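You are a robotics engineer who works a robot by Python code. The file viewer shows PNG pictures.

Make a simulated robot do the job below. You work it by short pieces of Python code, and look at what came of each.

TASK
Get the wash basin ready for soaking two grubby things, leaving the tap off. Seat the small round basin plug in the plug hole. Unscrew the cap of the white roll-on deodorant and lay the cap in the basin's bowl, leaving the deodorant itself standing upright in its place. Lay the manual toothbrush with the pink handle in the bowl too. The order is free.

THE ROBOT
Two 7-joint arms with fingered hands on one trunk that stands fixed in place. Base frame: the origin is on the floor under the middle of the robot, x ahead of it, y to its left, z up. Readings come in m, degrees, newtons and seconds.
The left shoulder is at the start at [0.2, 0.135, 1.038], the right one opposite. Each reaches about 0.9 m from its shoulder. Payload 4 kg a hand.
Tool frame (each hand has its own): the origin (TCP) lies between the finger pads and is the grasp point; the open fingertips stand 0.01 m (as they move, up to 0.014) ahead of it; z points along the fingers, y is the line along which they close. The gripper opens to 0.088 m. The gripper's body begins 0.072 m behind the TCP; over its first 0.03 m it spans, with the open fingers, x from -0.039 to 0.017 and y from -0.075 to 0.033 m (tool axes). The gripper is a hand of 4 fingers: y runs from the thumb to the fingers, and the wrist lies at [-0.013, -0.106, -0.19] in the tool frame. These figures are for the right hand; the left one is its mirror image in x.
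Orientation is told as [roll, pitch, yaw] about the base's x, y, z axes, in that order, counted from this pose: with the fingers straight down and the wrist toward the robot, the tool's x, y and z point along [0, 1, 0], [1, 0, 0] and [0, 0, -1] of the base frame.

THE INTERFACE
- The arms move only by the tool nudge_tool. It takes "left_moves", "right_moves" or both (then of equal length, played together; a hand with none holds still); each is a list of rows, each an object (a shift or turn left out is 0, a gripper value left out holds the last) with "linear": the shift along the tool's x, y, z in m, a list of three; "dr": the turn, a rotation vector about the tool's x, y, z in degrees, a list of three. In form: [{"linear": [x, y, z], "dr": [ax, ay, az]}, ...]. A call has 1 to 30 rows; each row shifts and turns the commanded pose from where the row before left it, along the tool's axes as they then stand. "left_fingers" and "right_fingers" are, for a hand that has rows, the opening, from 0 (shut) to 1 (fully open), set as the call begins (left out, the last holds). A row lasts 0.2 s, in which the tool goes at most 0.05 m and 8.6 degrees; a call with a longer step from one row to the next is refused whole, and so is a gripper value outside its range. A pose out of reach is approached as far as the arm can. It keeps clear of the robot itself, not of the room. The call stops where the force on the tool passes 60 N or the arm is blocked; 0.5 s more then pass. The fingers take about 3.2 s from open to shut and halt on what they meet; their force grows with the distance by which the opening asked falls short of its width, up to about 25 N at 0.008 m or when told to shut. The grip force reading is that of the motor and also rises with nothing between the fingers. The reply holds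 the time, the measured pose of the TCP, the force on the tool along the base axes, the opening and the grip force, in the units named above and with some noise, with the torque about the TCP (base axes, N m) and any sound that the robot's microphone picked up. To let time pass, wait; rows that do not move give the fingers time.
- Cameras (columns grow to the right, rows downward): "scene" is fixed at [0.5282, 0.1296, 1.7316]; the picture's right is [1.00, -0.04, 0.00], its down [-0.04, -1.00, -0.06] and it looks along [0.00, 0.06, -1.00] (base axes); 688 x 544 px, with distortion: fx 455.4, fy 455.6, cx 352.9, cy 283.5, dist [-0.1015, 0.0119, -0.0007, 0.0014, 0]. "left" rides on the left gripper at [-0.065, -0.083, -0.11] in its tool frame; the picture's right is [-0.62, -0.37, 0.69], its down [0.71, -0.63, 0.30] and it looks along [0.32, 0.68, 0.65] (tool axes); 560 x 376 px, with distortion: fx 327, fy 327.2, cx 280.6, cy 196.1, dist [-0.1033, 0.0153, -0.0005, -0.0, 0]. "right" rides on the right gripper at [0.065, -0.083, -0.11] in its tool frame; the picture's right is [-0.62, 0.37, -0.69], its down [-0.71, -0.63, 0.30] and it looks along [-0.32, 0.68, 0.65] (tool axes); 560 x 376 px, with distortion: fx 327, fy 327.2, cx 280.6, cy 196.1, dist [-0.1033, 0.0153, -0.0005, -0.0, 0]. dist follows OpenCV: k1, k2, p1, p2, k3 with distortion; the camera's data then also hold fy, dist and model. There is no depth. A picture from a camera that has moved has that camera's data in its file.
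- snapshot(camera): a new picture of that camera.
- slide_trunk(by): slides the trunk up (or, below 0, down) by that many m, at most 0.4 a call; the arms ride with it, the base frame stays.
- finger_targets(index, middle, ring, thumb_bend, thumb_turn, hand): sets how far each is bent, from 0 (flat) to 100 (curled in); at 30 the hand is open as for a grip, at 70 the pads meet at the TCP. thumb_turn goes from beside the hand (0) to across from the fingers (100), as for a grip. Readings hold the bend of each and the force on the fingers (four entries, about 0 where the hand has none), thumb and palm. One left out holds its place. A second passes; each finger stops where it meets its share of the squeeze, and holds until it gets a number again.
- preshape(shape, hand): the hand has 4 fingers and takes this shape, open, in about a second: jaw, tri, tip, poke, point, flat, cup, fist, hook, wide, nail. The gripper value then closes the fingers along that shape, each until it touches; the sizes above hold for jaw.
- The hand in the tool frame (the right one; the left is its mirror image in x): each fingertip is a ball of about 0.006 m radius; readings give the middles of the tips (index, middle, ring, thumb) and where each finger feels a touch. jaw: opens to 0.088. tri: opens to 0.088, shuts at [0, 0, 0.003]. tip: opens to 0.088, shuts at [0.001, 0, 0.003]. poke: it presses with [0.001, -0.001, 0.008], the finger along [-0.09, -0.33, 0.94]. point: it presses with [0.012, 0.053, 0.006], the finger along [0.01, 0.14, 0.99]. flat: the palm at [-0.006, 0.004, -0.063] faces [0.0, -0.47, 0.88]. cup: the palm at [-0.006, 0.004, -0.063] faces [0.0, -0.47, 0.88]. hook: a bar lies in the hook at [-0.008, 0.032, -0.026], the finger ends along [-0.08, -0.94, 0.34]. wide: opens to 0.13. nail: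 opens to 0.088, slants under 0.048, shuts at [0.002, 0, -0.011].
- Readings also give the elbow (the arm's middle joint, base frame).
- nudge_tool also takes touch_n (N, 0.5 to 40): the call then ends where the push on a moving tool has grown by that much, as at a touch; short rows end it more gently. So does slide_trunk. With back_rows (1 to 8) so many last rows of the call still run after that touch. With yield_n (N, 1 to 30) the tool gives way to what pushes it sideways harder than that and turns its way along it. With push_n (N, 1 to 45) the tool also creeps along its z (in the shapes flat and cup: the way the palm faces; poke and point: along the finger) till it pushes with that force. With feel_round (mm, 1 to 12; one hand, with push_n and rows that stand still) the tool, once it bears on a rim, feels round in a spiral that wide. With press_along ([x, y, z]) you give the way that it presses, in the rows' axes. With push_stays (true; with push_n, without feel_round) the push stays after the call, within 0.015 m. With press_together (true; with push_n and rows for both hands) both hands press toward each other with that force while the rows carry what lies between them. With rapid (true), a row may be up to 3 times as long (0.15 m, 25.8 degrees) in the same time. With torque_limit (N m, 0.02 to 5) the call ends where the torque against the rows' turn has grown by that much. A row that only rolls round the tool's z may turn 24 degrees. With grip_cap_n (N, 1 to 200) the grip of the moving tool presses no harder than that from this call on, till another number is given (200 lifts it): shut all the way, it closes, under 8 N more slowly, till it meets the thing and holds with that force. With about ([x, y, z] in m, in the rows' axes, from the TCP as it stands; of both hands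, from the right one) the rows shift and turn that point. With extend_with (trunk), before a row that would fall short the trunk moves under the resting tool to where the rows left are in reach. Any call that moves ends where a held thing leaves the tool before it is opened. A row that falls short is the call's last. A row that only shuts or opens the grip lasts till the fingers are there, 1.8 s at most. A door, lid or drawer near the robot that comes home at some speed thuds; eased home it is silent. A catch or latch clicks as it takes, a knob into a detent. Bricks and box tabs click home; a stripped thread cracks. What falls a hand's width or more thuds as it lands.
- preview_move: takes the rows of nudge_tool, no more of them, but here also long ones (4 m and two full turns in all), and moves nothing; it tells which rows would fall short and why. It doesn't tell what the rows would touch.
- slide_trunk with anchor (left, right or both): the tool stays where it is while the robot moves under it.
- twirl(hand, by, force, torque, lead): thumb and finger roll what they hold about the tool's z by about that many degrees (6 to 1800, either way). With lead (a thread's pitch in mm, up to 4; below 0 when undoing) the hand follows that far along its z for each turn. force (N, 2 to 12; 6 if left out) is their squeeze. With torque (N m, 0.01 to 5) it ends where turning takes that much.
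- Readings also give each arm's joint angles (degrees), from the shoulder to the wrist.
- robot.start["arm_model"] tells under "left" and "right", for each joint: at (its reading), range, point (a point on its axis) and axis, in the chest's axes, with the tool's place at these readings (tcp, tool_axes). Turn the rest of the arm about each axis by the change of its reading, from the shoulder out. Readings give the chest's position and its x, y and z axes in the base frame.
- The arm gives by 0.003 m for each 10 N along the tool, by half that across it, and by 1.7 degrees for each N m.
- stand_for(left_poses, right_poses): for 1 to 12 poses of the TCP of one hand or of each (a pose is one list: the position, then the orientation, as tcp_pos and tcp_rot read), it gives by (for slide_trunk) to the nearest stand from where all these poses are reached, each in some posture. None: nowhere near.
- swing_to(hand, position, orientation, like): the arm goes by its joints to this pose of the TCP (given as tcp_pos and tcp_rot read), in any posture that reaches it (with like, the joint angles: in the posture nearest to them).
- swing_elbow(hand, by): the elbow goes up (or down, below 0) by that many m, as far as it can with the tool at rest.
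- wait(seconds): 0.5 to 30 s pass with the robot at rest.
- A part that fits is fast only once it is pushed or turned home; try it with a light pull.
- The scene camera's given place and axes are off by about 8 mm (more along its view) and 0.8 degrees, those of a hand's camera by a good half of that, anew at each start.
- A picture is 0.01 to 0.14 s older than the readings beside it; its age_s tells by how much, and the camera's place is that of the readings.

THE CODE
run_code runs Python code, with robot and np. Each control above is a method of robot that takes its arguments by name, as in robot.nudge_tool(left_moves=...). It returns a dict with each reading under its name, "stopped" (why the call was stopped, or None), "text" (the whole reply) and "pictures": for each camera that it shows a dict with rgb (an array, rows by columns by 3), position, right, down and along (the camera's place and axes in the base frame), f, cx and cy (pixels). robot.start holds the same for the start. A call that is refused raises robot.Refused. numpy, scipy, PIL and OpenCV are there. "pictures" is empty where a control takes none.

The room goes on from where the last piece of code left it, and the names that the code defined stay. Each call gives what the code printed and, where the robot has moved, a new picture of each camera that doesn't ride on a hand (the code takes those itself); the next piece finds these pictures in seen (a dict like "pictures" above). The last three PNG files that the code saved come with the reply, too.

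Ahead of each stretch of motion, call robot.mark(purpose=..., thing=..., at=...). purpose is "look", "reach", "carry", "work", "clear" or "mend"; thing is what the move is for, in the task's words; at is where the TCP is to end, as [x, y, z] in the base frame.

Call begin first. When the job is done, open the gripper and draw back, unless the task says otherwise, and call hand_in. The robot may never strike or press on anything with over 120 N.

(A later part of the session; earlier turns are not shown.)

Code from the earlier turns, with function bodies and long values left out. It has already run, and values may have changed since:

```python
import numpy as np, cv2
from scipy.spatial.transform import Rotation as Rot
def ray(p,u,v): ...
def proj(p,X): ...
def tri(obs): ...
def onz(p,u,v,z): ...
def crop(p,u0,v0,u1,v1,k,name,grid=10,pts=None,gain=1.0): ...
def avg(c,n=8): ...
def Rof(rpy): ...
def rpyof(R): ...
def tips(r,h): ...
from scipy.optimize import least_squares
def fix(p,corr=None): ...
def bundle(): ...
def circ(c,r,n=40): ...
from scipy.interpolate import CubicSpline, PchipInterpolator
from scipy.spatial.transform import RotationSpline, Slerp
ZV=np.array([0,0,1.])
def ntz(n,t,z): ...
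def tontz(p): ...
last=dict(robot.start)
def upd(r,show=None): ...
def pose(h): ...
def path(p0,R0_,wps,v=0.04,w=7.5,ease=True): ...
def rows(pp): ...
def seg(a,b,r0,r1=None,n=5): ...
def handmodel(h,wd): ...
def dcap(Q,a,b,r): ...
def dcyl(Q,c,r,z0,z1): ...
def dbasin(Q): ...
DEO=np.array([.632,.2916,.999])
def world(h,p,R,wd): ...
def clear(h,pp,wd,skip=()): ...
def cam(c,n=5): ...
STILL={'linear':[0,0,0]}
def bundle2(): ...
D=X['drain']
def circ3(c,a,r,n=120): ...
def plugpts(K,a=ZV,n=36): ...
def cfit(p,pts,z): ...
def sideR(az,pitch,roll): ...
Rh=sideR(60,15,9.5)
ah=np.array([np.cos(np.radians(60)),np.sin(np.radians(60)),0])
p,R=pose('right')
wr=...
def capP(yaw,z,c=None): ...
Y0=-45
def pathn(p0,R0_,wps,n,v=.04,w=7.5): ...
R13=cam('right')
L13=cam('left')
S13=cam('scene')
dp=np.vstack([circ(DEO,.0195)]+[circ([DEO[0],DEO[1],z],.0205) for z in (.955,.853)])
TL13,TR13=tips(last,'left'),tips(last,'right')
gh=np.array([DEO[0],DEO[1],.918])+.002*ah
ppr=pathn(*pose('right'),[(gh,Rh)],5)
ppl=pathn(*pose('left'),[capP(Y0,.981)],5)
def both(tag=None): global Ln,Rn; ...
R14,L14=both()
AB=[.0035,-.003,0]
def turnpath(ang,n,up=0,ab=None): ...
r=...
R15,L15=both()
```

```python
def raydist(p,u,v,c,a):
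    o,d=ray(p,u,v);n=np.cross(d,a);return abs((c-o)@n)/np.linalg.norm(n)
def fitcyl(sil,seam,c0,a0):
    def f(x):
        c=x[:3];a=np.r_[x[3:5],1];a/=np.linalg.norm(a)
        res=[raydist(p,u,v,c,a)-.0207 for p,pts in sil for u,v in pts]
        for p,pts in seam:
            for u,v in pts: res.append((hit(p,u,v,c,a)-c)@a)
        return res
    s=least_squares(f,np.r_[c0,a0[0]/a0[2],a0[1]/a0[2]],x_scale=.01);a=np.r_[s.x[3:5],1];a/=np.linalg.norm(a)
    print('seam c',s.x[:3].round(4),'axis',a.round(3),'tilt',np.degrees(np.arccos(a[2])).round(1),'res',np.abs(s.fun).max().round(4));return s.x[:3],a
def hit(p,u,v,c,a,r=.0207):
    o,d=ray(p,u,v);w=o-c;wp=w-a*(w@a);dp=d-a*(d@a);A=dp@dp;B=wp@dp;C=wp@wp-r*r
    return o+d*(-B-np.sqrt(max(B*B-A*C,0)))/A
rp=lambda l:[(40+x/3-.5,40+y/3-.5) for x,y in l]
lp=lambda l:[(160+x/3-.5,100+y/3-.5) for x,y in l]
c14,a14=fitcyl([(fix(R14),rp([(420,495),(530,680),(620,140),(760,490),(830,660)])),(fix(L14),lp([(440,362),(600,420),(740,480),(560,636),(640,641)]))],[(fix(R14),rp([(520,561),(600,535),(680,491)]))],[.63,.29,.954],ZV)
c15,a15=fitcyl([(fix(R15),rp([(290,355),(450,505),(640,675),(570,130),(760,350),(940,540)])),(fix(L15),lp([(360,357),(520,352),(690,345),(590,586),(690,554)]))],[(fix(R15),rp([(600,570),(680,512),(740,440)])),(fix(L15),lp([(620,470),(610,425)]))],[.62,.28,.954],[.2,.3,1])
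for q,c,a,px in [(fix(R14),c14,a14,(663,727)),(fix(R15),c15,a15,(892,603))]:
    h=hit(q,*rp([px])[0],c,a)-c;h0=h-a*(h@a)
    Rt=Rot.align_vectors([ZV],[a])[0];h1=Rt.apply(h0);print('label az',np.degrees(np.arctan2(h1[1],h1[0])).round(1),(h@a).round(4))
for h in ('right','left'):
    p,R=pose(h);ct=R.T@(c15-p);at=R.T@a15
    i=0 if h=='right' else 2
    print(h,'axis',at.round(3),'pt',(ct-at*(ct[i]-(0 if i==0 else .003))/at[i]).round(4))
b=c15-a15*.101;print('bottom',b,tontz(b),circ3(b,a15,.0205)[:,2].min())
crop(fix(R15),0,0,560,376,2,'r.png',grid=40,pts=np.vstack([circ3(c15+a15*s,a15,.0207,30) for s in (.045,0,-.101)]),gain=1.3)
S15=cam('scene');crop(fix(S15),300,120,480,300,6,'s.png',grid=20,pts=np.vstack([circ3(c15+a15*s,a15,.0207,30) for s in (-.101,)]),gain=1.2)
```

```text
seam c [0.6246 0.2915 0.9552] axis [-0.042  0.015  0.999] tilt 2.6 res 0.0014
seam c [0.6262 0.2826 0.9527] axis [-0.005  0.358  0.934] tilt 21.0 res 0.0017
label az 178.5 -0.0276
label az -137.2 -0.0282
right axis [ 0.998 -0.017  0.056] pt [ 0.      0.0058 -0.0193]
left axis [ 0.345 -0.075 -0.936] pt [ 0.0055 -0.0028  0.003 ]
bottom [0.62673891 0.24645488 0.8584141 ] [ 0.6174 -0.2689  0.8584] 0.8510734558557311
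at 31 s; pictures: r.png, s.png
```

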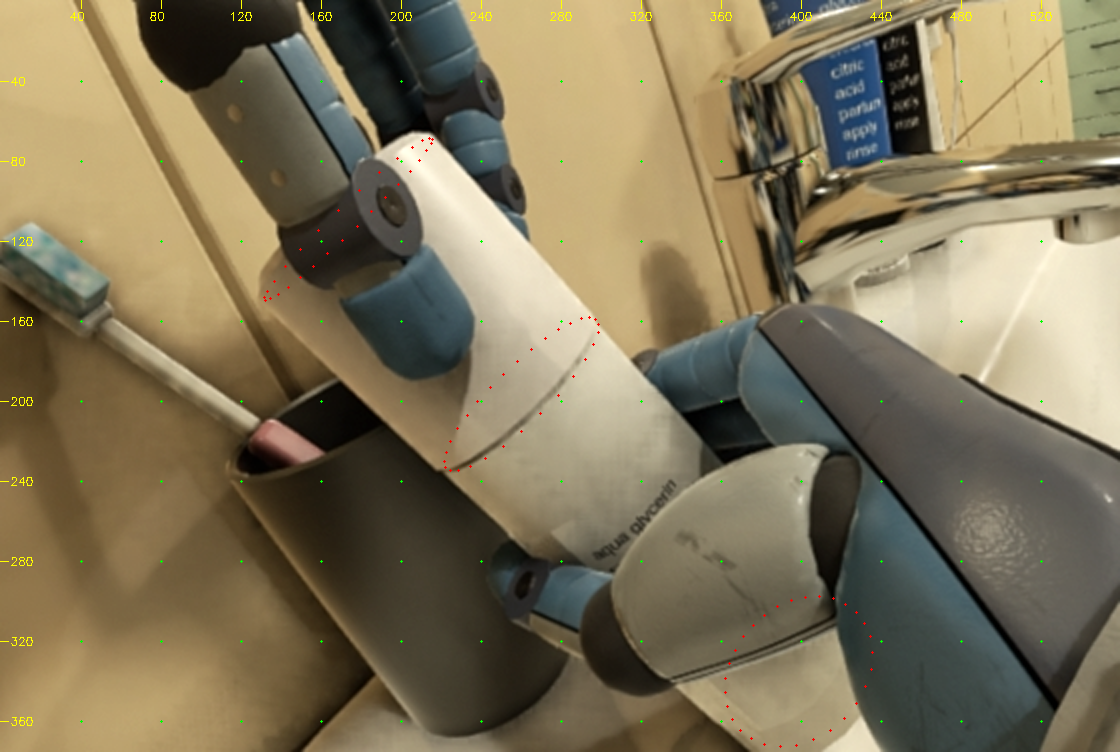

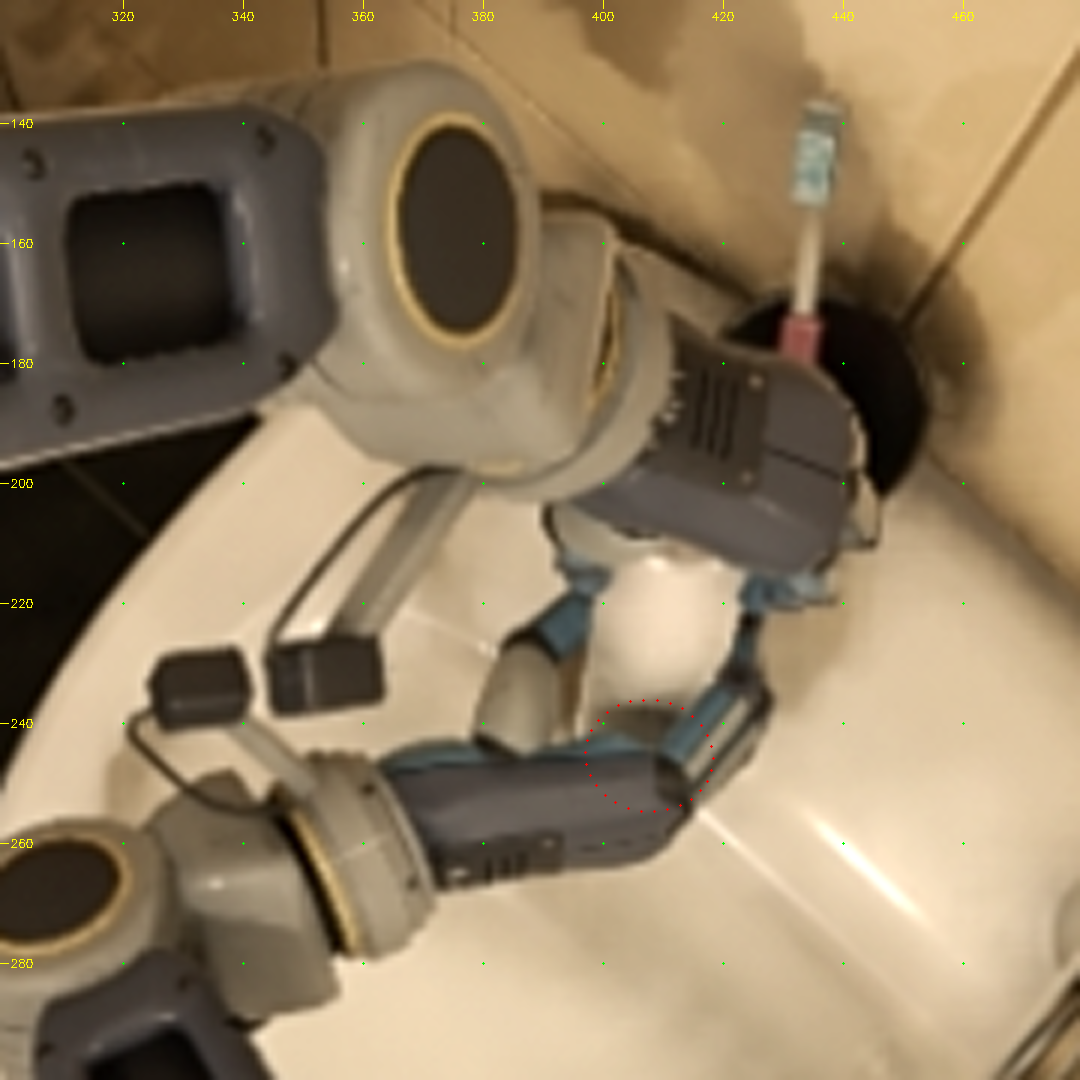

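```python
ax=np.array([.035,.38,.924]);ax/=np.linalg.norm(ax)
pl,Rl=pose('left');pr,Rr_=pose('right')
c0=pl+Rl@np.array([.005,-.003,.003]);c1=np.array([.611,.277,1.003])
rv=Rot.align_vectors([ZV],[ax])[0].as_rotvec()*.93
ppl=[];ppr=[]
for u in [0,.1,.28,.48,.68,.85,.95,1]:
    c=c0+(c1-c0)*np.array([u,u,u**.6]);Z=Rot.from_euler('z',10*u,degrees=True).as_matrix();T=Z@Rot.from_rotvec(rv*u).as_matrix()
    ppl.append((c+Z@(pl-c0),Z@Rl));ppr.append((c+T@(pr-c0),T@Rr_))
print(ppr[-1][0].round(4),ppr[-1][1].round(2))
print(clear('right',ppr,.02,skip=('deo',)),clear('left',ppl,.035,skip=('deo',)),sep='\n')
print(clear('right',[(ppr[-1][0]+ppr[-1][1][:,2]*.016,ppr[-1][1])],.01,skip=('deo',)))
print(robot.preview_move(left_moves=rows(ppl),right_moves=rows(ppr))['text'])
```

```text
[0.6142 0.2978 0.9454] [[-0.04  0.95  0.32]
 [-0.06 -0.33  0.94]
 [ 1.    0.02  0.07]]
{'wall': (0.105, 'fing', 1), 'cup': (0.013, 'fing', 3), 'tap': (0.11, 'palm', 0), 'handles': (0.272, 'fing', 4), 'brush': (0.06, 'fing', 5), 'basin': (0.02, 'wrist', 7)}
{'wall': (0.075, 'fing', 0), 'cup': (0.022, 'fing', 0), 'tap': (0.122, 'fing', 0), 'handles': (0.17, 'palm', 4), 'brush': (0.049, 'fing', 0), 'basin': (0.12, 'fing', 0)}
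{'wall': (0.097, 'fing', 0), 'cup': (0.003, 'fing', 0), 'tap': (0.128, 'palm', 0), 'handles': (0.271, 'fing', 0), 'brush': (0.046, 'fing', 0), 'basin': (0.022, 'wrist', 0)}
every row is in reach
left fingertips at the last pose, as now bent (base frame): [[0.635, 0.267, 1.002], [0.635, 0.282, 1.001], [0.629, 0.296, 1.006], [0.589, 0.266, 1.003]]
right fingertips at the last pose, as now bent (base frame): [[0.628, 0.296, 0.951], [0.624, 0.298, 0.939], [0.626, 0.295, 0.924], [0.604, 0.302, 0.946]]
at 31 s; pictures: scene
```

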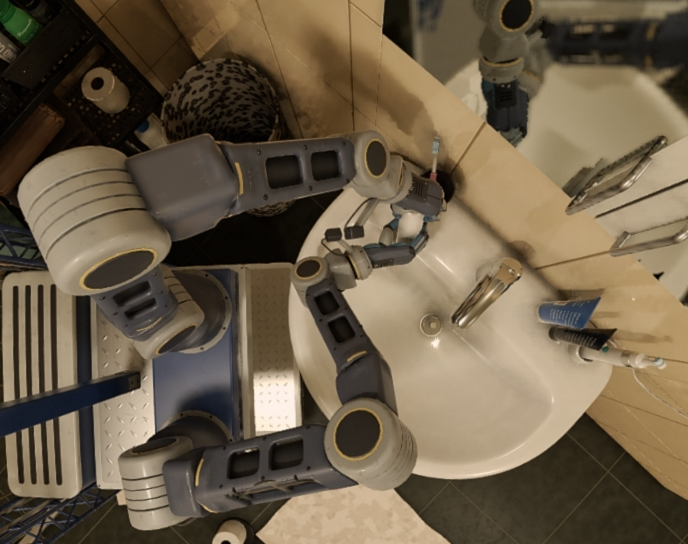

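```python
c1=np.array([.607,.273,1.003])
ppl=[];ppr=[]
for u in [0,.1,.28,.48,.68,.85,.95,1]:
    c=c0+(c1-c0)*np.array([u,u,u**.6]);Z=Rot.from_euler('z',10*u,degrees=True).as_matrix();T=Z@Rot.from_rotvec(rv*u).as_matrix()
    ppl.append((c+Z@(pl-c0),Z@Rl));ppr.append((c+T@(pr-c0),T@Rr_))
robot.mark(purpose='mend',thing='white roll-on deodorant',at=ppl[-1][0].tolist())
r=upd(robot.nudge_tool(left_moves=rows(ppl),right_moves=rows(ppr)),['left','right'])
DEO0=DEO.copy();DEO[:2]=c1[:2]
def both(dz=0):
    Rn=cam('right',3);Ln=cam('left',3)
    dp=np.vstack([circ(DEO,.0195)]+[circ([DEO[0],DEO[1],z],.0205) for z in (.954,.853)])+[0,0,dz]
    crop(fix(Rn),60,0,460,376,2.5,'r.png',grid=40,pts=dp,gain=1.3)
    crop(fix(Ln),160,100,540,376,3,'l.png',grid=40,pts=dp,gain=1.3)
    return Rn,Ln
R16,L16=both(.026)
```

```text
stopped: None | t 32.8
left_tcp_pos: [0.6114, 0.2698, 1.0049]
left_tcp_rot: [0.0, 0.4, 0.1]
left_contact_force: [-1.8, 0.7, -1.3]
left_ft_torque: [0.07, 0.14, 0.13]
left_width: 0.0273
left_grip_force: 25.6
left_shape: jaw
left_bend: [59.0, 58.0, 64.0, 55.0, 99.0]
left_finger forces: [11.1, 9.7, 4.0, 0.0, 26.1, 0.0]
left_fingertips: [[-0.0036, 0.0182, 0.0029], [0.0085, 0.0205, 0.0029], [0.0234, 0.0124, 0.0006], [-0.0026, -0.0266, 0.0022]]
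left_touch: [[-0.0027, 0.0161, 0.0026], [0.0092, 0.0159, 0.0027], [0.0195, 0.0109, -0.0014], [-0.0003, -0.0242, 0.0022]]
left_joint angles: [31.5, 7.2, 6.2, 126.8, 50.0, 18.6, -69.6]
left_elbow: [0.27, 0.1729, 1.3918]
left joints allow a turn about the tool's z of: [200.0, -10.0]
right_tcp_pos: [0.6113, 0.2942, 0.9471]
right_tcp_rot: [94.2, -1.2, -19.3]
right_contact_force: [1.2, -0.2, 0.3]
right_ft_torque: [-0.05, -0.06, -0.11]
right_width: 0.0204
right_grip_force: 24.5
right_shape: jaw
right_bend: [64.0, 70.0, 68.0, 60.0, 100.0]
right_finger forces: [19.0, 0.9, 2.9, 0.0, 22.2, 0.0]
right_fingertips: [[0.0033, 0.0146, 0.0015], [-0.0089, 0.0084, 0.0005], [-0.0212, 0.01, -0.0015], [-0.0003, -0.0112, 0.0006]]
right_touch: [[0.0046, 0.0232, -0.0165], [-0.0086, 0.0197, -0.0154], [-0.0231, 0.0223, -0.0194], [0.0004, -0.0178, -0.0191]]
right_joint angles: [-4.7, 72.7, 53.7, 121.9, -7.6, -91.4, 41.1]
right_elbow: [0.5497, -0.0785, 1.125]
right joints allow a turn about the tool's z of: [110.0, -240.0]
left joints allow a turn about the tool's z of: [200.0, -10.0]
right joints allow a turn about the tool's z of: [110.0, -240.0]
chest position: [0.2016, 0.0001, 1.0371]
at 33 s; pictures: scene, r.png, l.png
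```

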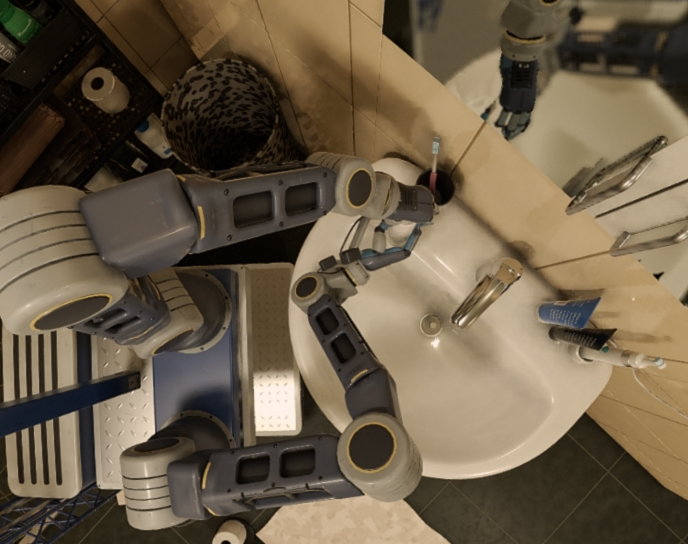

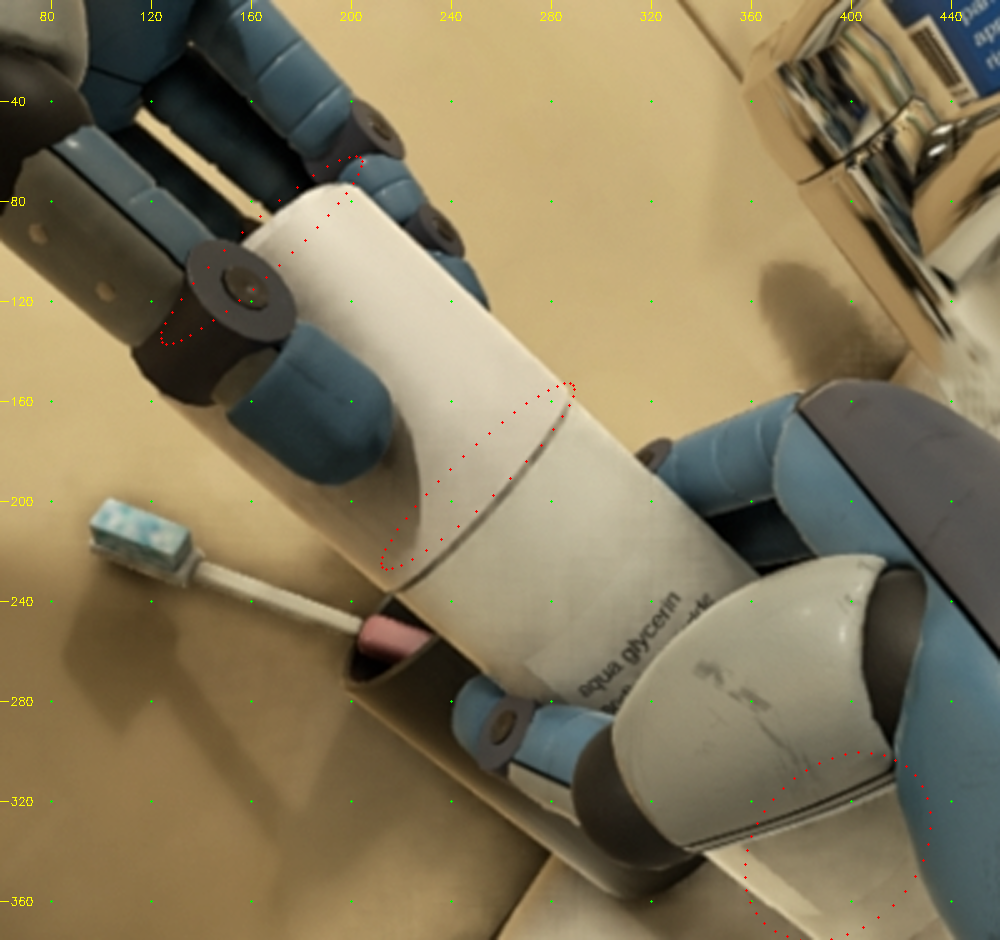

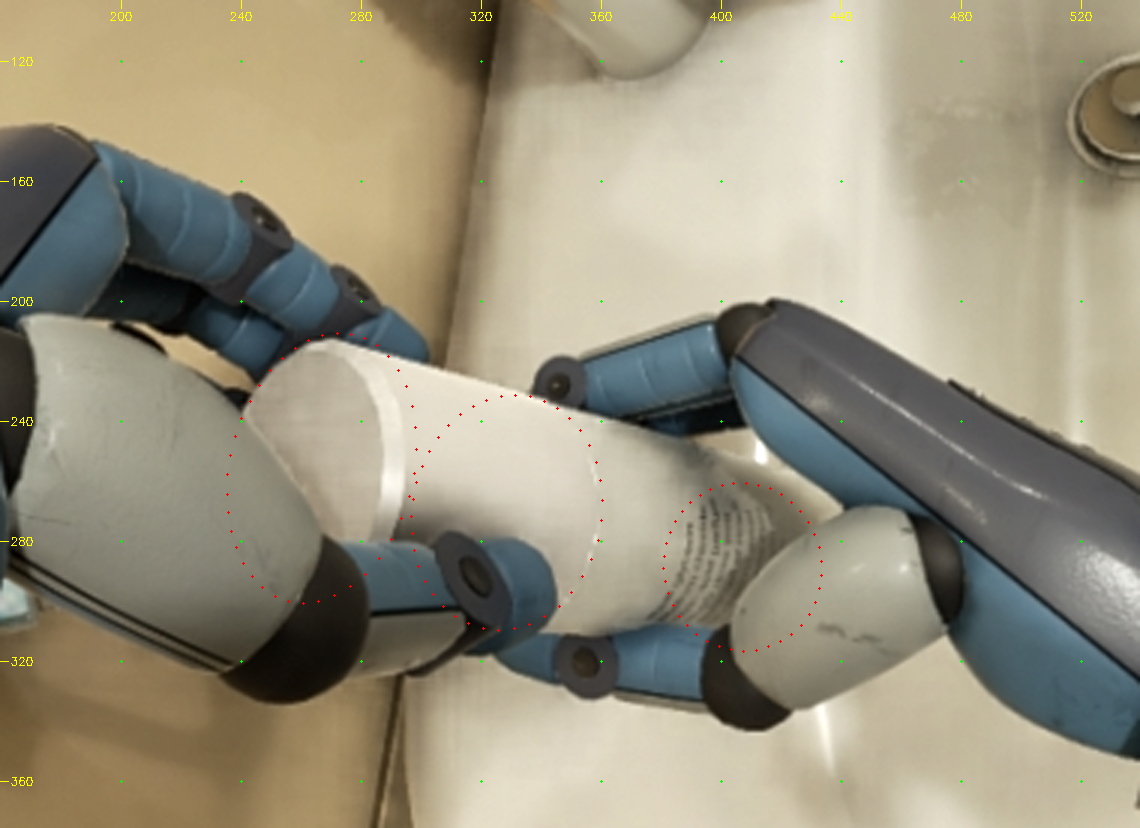

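```python
AB=[.004,-.0035,0]
robot.mark(purpose='work',thing='cap of the deodorant',at=pose('left')[0].tolist())
r=upd(robot.nudge_tool(left_moves=[{'dr':[0,0,-4]},{'dr':[0,0,-7]},{'dr':[0,0,-7],'linear':[0,0,-.0001]}],about=AB),['left','right'])
R17,L17=both(.026)
```

```text
stopped: None | t 33.9
left_tcp_pos: [0.6123, 0.269, 1.0058]
left_tcp_rot: [0.0, 0.4, 17.8]
left_contact_force: [-1.3, -1.7, -2.0]
left_ft_torque: [0.01, 0.09, -0.13]
left_width: 0.0266
left_grip_force: 25.6
left_shape: jaw
left_bend: [61.0, 57.0, 61.0, 60.0, 100.0]
left_finger forces: [11.9, 8.6, 5.9, 0.0, 25.6, 0.0]
left_fingertips: [[-0.0044, 0.0161, 0.0036], [0.0078, 0.0199, 0.0033], [0.0232, 0.0171, 0.0], [0.0066, -0.0274, 0.0024]]
left_touch: [[-0.002, 0.0143, 0.003], [0.0091, 0.0171, 0.0031], [0.021, 0.0139, 0.0003], [0.0068, -0.026, 0.0016]]
left_joint angles: [9.7, 5.9, -11.2, 128.6, 17.2, 9.3, -18.7]
left_elbow: [0.2682, 0.1541, 1.3931]
left joints allow a turn about the tool's z of: [0.0, 0.0]
right_tcp_pos: [0.61, 0.2949, 0.9457]
right_tcp_rot: [94.1, -1.2, -19.0]
right_contact_force: [1.9, 1.4, 1.8]
right_ft_torque: [-0.1, -0.03, 0.15]
right_width: 0.0204
right_grip_force: 24.0
right_shape: jaw
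right_bend: [64.0, 70.0, 69.0, 61.0, 100.0]
right_finger forces: [20.4, 0.4, 2.5, 0.1, 20.8, 0.1]
right_fingertips: [[0.0042, 0.0142, 0.0026], [-0.0089, 0.0084, 0.0005], [-0.0212, 0.01, -0.0015], [-0.0003, -0.0112, 0.0006]]
right_touch: [[0.0064, 0.0227, -0.0174], [-0.011, 0.0205, -0.0145], [-0.0226, 0.0218, -0.0204], [-0.0002, -0.0166, -0.0191]]
right_joint angles: [-4.7, 72.6, 53.7, 121.9, -7.8, -91.0, 41.1]
right_elbow: [0.5459, -0.0788, 1.1256]
left joints allow a turn about the tool's z of: [0.0, 0.0]
chest position: [0.2016, 0.0001, 1.0371]
at 34 s; pictures: scene, r.png, l.png
```

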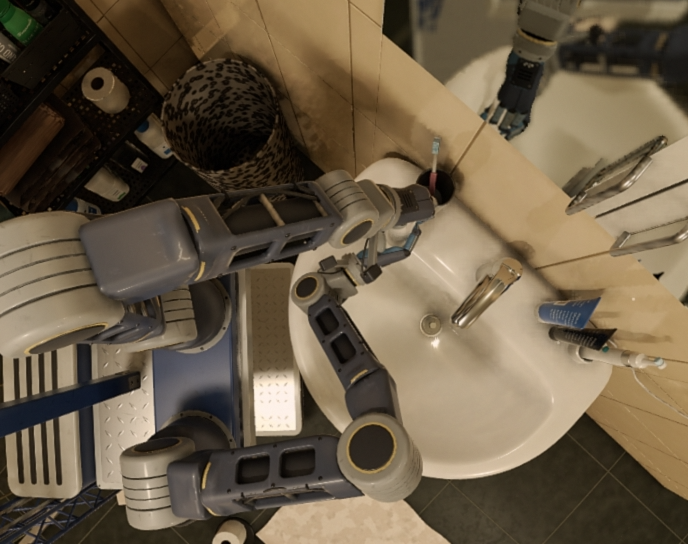

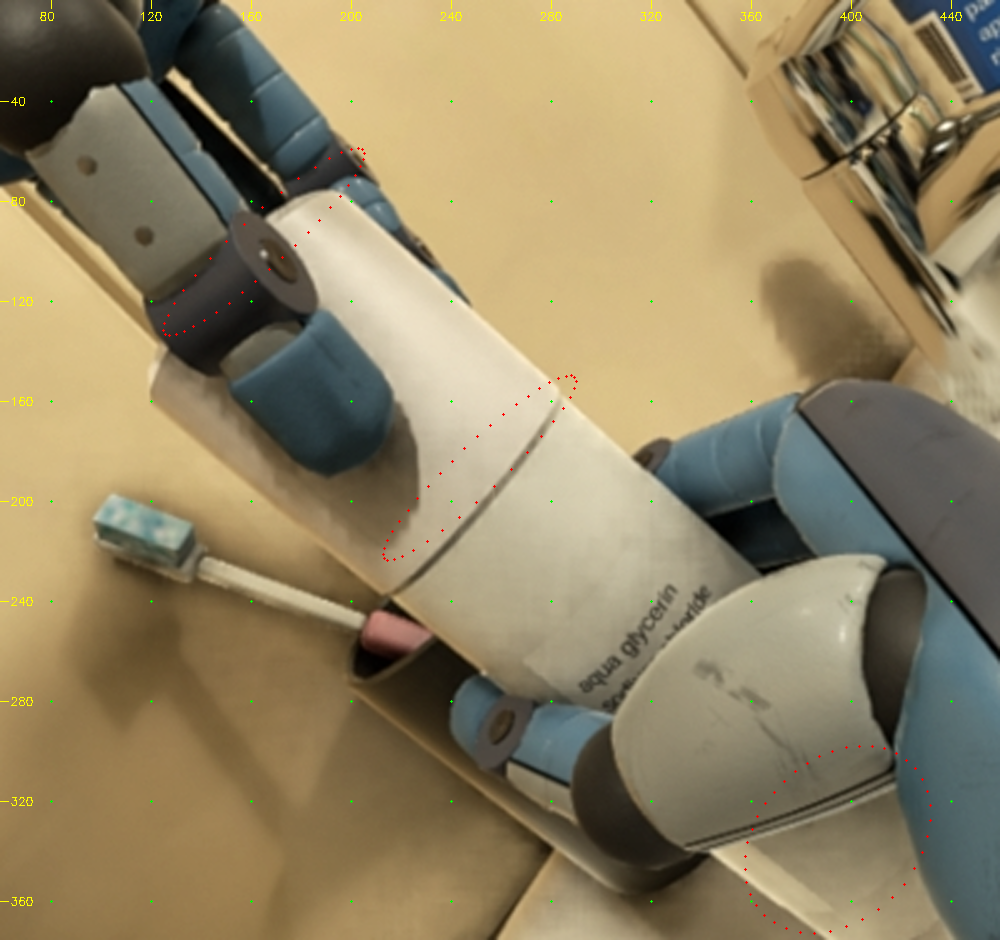

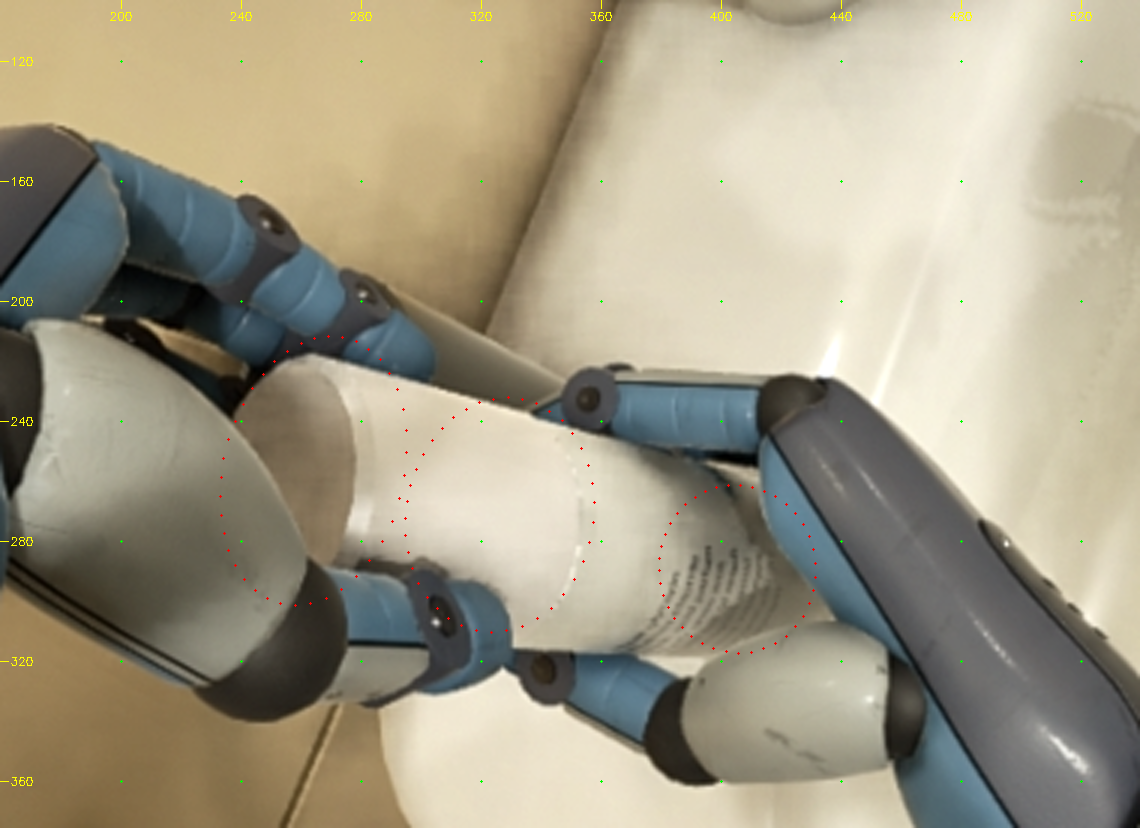

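```python
t=robot.preview_move(left_moves=rows(turnpath(104,13)))['text'];print(t)
print(clear('left',turnpath(104,13),.035,skip=('deo',)))
if t.startswith('every'):
    r=upd(robot.nudge_tool(left_moves=[{'dr':[0,0,-5]}]+[{'dr':[0,0,-8],'linear':[0,0,-.00003]}]*5,about=AB),['left','right'])
    R18,L18=both(.026)
```

```text
every row is in reach
left fingertips at the last pose, as now bent (base frame): [[0.606, 0.294, 1.002], [0.592, 0.29, 1.002], [0.581, 0.28, 1.005], [0.619, 0.25, 1.003]]
{'wall': (0.075, 'cam', 13), 'cup': (0.051, 'fing', 6), 'tap': (0.111, 'cam', 12), 'handles': (0.068, 'cam', 13), 'brush': (0.074, 'fing', 2), 'basin': (0.146, 'fing', 13)}
stopped: None | t 35.6
left_tcp_pos: [0.6129, 0.2713, 1.0049]
left_tcp_rot: [0.1, 0.8, 61.9]
left_contact_force: [-5.0, -7.4, 0.3]
left_ft_torque: [-0.48, 0.31, -0.42]
left_width: 0.026
left_grip_force: 24.8
left_shape: jaw
left_bend: [62.0, 58.0, 62.0, 60.0, 100.0]
left_finger forces: [11.3, 7.2, 3.2, 0.0, 28.2, 0.0]
left_fingertips: [[-0.0044, 0.0161, 0.0036], [0.0099, 0.0189, 0.0032], [0.0223, 0.0149, 0.0007], [0.0043, -0.0303, 0.0019]]
left_touch: [[-0.0026, 0.014, 0.0027], [0.0097, 0.0152, 0.0033], [0.0201, 0.0121, -0.0007], [0.0027, -0.025, 0.0014]]
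left_joint angles: [-46.3, 17.7, -62.9, 123.4, -26.1, 26.2, 71.2]
left_elbow: [0.3101, 0.0703, 1.3763]
left joints allow a turn about the tool's z of: [30.0, -170.0]
right_tcp_pos: [0.6107, 0.2976, 0.9455]
right_tcp_rot: [94.3, -1.1, -18.2]
right_contact_force: [5.2, 7.0, -1.6]
right_ft_torque: [0.07, 0.01, 0.54]
right_width: 0.0169
right_grip_force: 24.9
right_shape: jaw
right_bend: [71.0, 71.0, 71.0, 62.0, 100.0]
right_finger forces: [19.5, 0.0, 4.6, 0.1, 20.6, 0.0]
right_fingertips: [[0.004, 0.0069, -0.0005], [-0.0092, 0.006, 0.0], [-0.0217, 0.0063, -0.0021], [0.0022, -0.0064, -0.0011]]
right_touch: [[0.0069, 0.0217, -0.0369], -, [-0.0248, 0.0211, -0.0466], [0.002, -0.0164, -0.0264]]
right_joint angles: [-4.6, 72.5, 53.6, 121.6, -8.4, -90.0, 41.5]
right_elbow: [0.5459, -0.0788, 1.1256]
left joints allow a turn about the tool's z of: [30.0, -170.0]
chest position: [0.2017, 0.0, 1.0366]
at 36 s; pictures: scene, r.png, l.png
```

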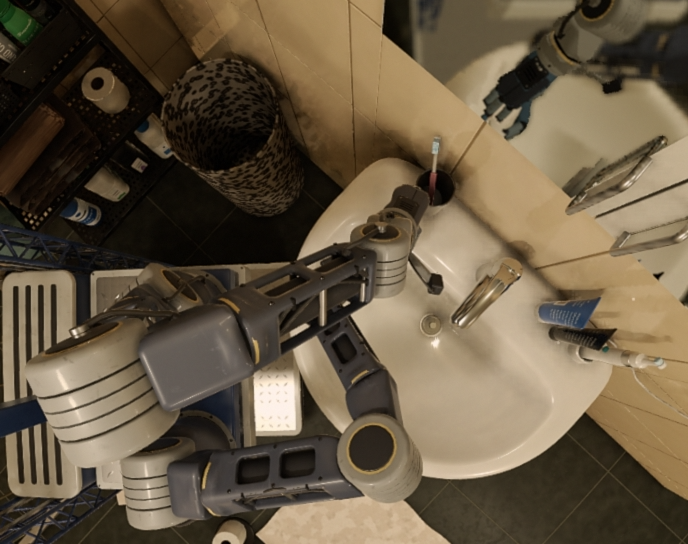

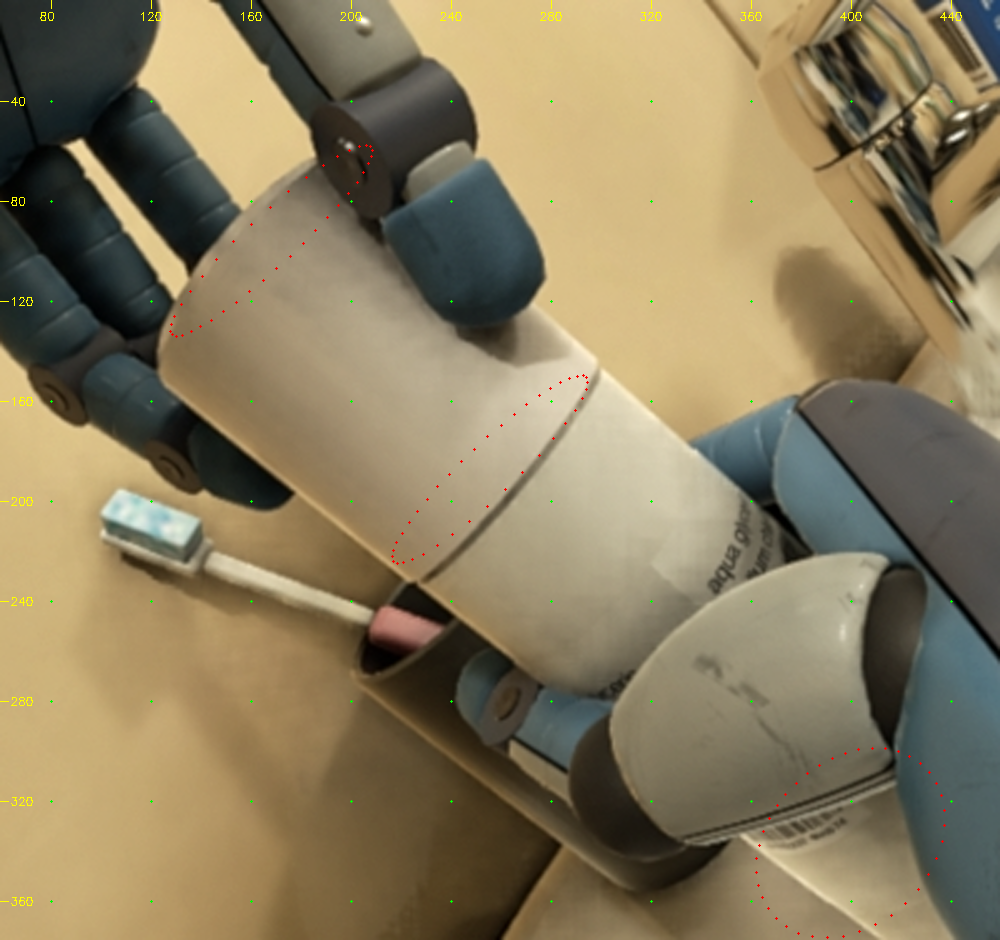

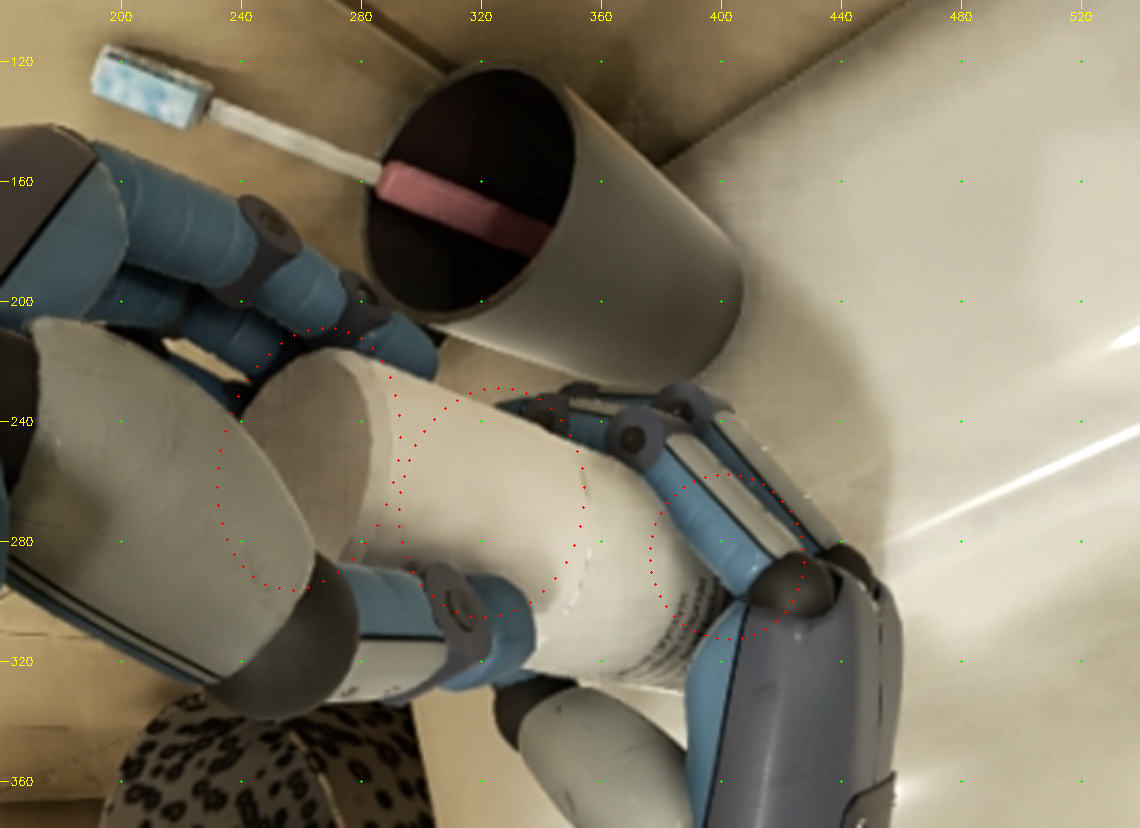

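```python
AB=[.005,-.006,0]
ppl=turnpath(12,3)
p,R=pose('right');ppr=[(p+np.array([.003,.004,0])*u,R) for u in (0,.5,.85,1)]
r=upd(robot.nudge_tool(left_moves=rows(ppl),right_moves=rows(ppr)),['left','right'])
R19,L19=both(.026)
```

```text
stopped: None | t 36.7
left_tcp_pos: [0.6118, 0.271, 1.0059]
left_tcp_rot: [0.2, 0.9, 73.7]
left_contact_force: [-5.6, -6.8, 2.2]
left_ft_torque: [-0.39, 0.14, -0.52]
left_width: 0.0262
left_grip_force: 25.4
left_shape: jaw
left_bend: [61.0, 59.0, 64.0, 60.0, 100.0]
left_finger forces: [12.6, 7.0, 2.0, 0.0, 27.2, 0.0]
left_fingertips: [[-0.0044, 0.0161, 0.0036], [0.0099, 0.0189, 0.0032], [0.0234, 0.0126, 0.0005], [0.0016, -0.0295, 0.0019]]
left_touch: [[-0.0031, 0.0133, 0.0033], [0.01, 0.0148, 0.0023], [0.0201, 0.0099, -0.0018], [0.0014, -0.026, 0.0027]]
left_joint angles: [-47.2, 22.1, -64.2, 120.1, -21.5, 33.4, 78.0]
left_elbow: [0.3262, 0.0497, 1.3657]
left joints allow a turn about the tool's z of: [40.0, -150.0]
right_tcp_pos: [0.6141, 0.3009, 0.9451]
right_tcp_rot: [94.1, -0.7, -17.9]
right_contact_force: [6.0, 7.4, -2.5]
right_ft_torque: [0.06, 0.22, 0.66]
right_width: 0.0144
right_grip_force: 24.4
right_shape: jaw
right_bend: [71.0, 72.0, 72.0, 64.0, 100.0]
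right_finger forces: [25.1, 0.0, 2.8, 0.0, 24.4, 3.8]
right_fingertips: [[0.0058, 0.0062, 0.0005], [-0.0077, 0.0027, -0.0011], [-0.0225, 0.0023, -0.0026], [0.0005, -0.0045, -0.0022]]
right_touch: [[0.0085, 0.0209, -0.0411], -, [-0.0257, 0.0203, -0.0483], [0.0012, -0.0183, -0.0314]]
right_joint angles: [-4.8, 72.7, 53.8, 120.6, -8.0, -89.0, 41.6]
right_elbow: [0.5484, -0.0758, 1.1238]
right joints allow a turn about the tool's z of: [110.0, -180.0]
left joints allow a turn about the tool's z of: [40.0, -150.0]
right joints allow a turn about the tool's z of: [110.0, -180.0]
chest position: [0.2017, 0.0, 1.0366]
at 37 s; pictures: scene, r.png, l.png
```

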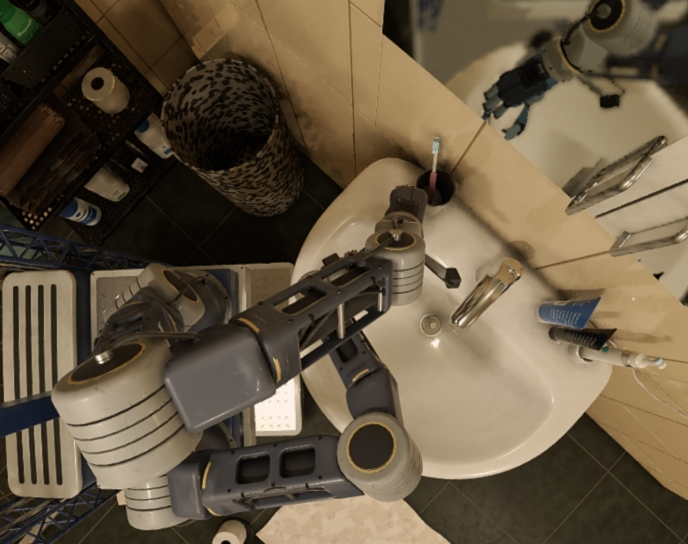

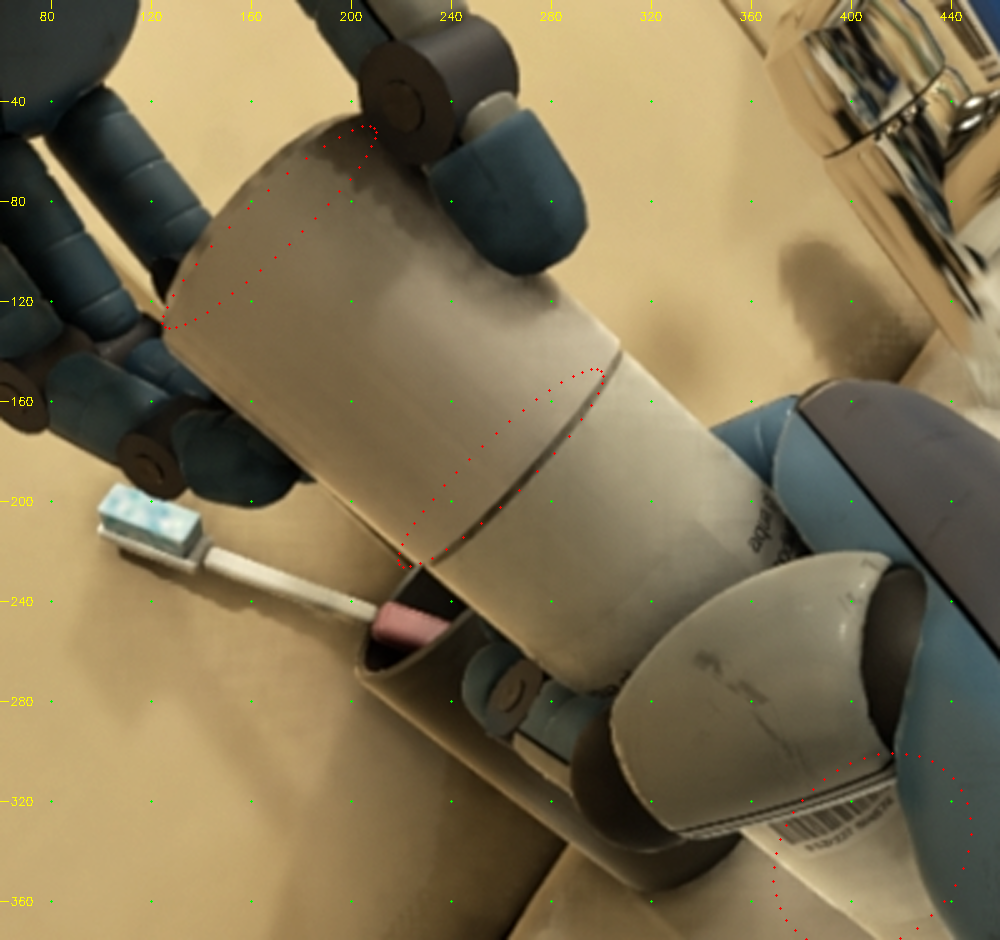

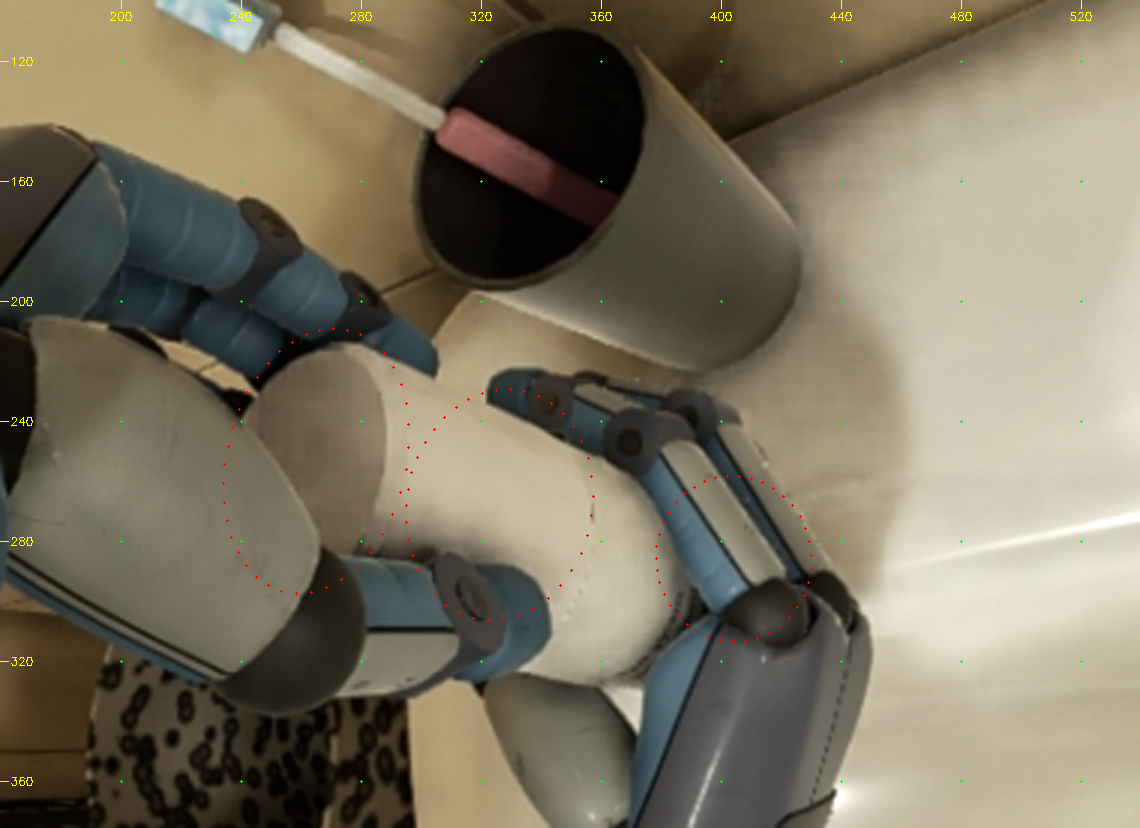

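```python
ppl=turnpath(14,3)
p,R=pose('right');ppr=[(p+np.array([.002,.0025,0])*u,R) for u in (0,.5,.85,1)]
r=upd(robot.nudge_tool(left_moves=rows(ppl),right_moves=rows(ppr)),['left','right'])
R20,L20=both(.026)
```

```text
stopped: None | t 37.7
left_tcp_pos: [0.6121, 0.2745, 1.0068]
left_tcp_rot: [0.3, 0.5, 87.8]
left_contact_force: [-4.5, -6.7, -0.3]
left_ft_torque: [-0.32, 0.1, -0.62]
left_width: 0.0259
left_grip_force: 24.0
left_shape: jaw
left_bend: [61.0, 59.0, 64.0, 58.0, 100.0]
left_finger forces: [13.4, 8.2, 2.3, 0.0, 25.9, 0.1]
left_fingertips: [[-0.0044, 0.0161, 0.0036], [0.0099, 0.0189, 0.0032], [0.0234, 0.0126, 0.0005], [0.0006, -0.0285, 0.0018]]
left_touch: [[-0.0035, 0.0139, 0.0031], [0.0098, 0.0145, 0.0026], [0.0201, 0.009, 0.0005], [0.0007, -0.0255, 0.0033]]
left_joint angles: [-45.7, 26.7, -63.8, 115.5, -16.7, 42.7, 85.9]
left_elbow: [0.3461, 0.0321, 1.3501]
left joints allow a turn about the tool's z of: [50.0, -140.0]
right_tcp_pos: [0.6151, 0.3051, 0.9471]
right_tcp_rot: [94.1, -0.8, -17.9]
right_contact_force: [3.2, 7.1, 0.2]
right_ft_torque: [-0.03, 0.14, 0.75]
right_width: 0.014
right_grip_force: 24.8
right_shape: jaw
right_bend: [72.0, 72.0, 72.0, 63.0, 100.0]
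right_finger forces: [23.0, 0.0, 0.9, 0.1, 25.1, 5.0]
right_fingertips: [[0.0048, 0.0049, -0.0003], [-0.0077, 0.0027, -0.0011], [-0.0234, 0.0011, -0.0034], [0.0005, -0.0045, -0.0022]]
right_touch: [[0.0073, 0.0206, -0.0427], -, [-0.0261, 0.0192, -0.0495], [0.0001, -0.0202, -0.0341]]
right_joint angles: [-5.1, 72.6, 53.9, 120.1, -7.9, -88.6, 41.6]
right_elbow: [0.5448, -0.0744, 1.1269]
right joints allow a turn about the tool's z of: [110.0, -180.0]
left joints allow a turn about the tool's z of: [50.0, -140.0]
right joints allow a turn about the tool's z of: [110.0, -180.0]
chest position: [0.2024, 0.0003, 1.0368]
at 38 s; pictures: scene, r.png, l.png
```

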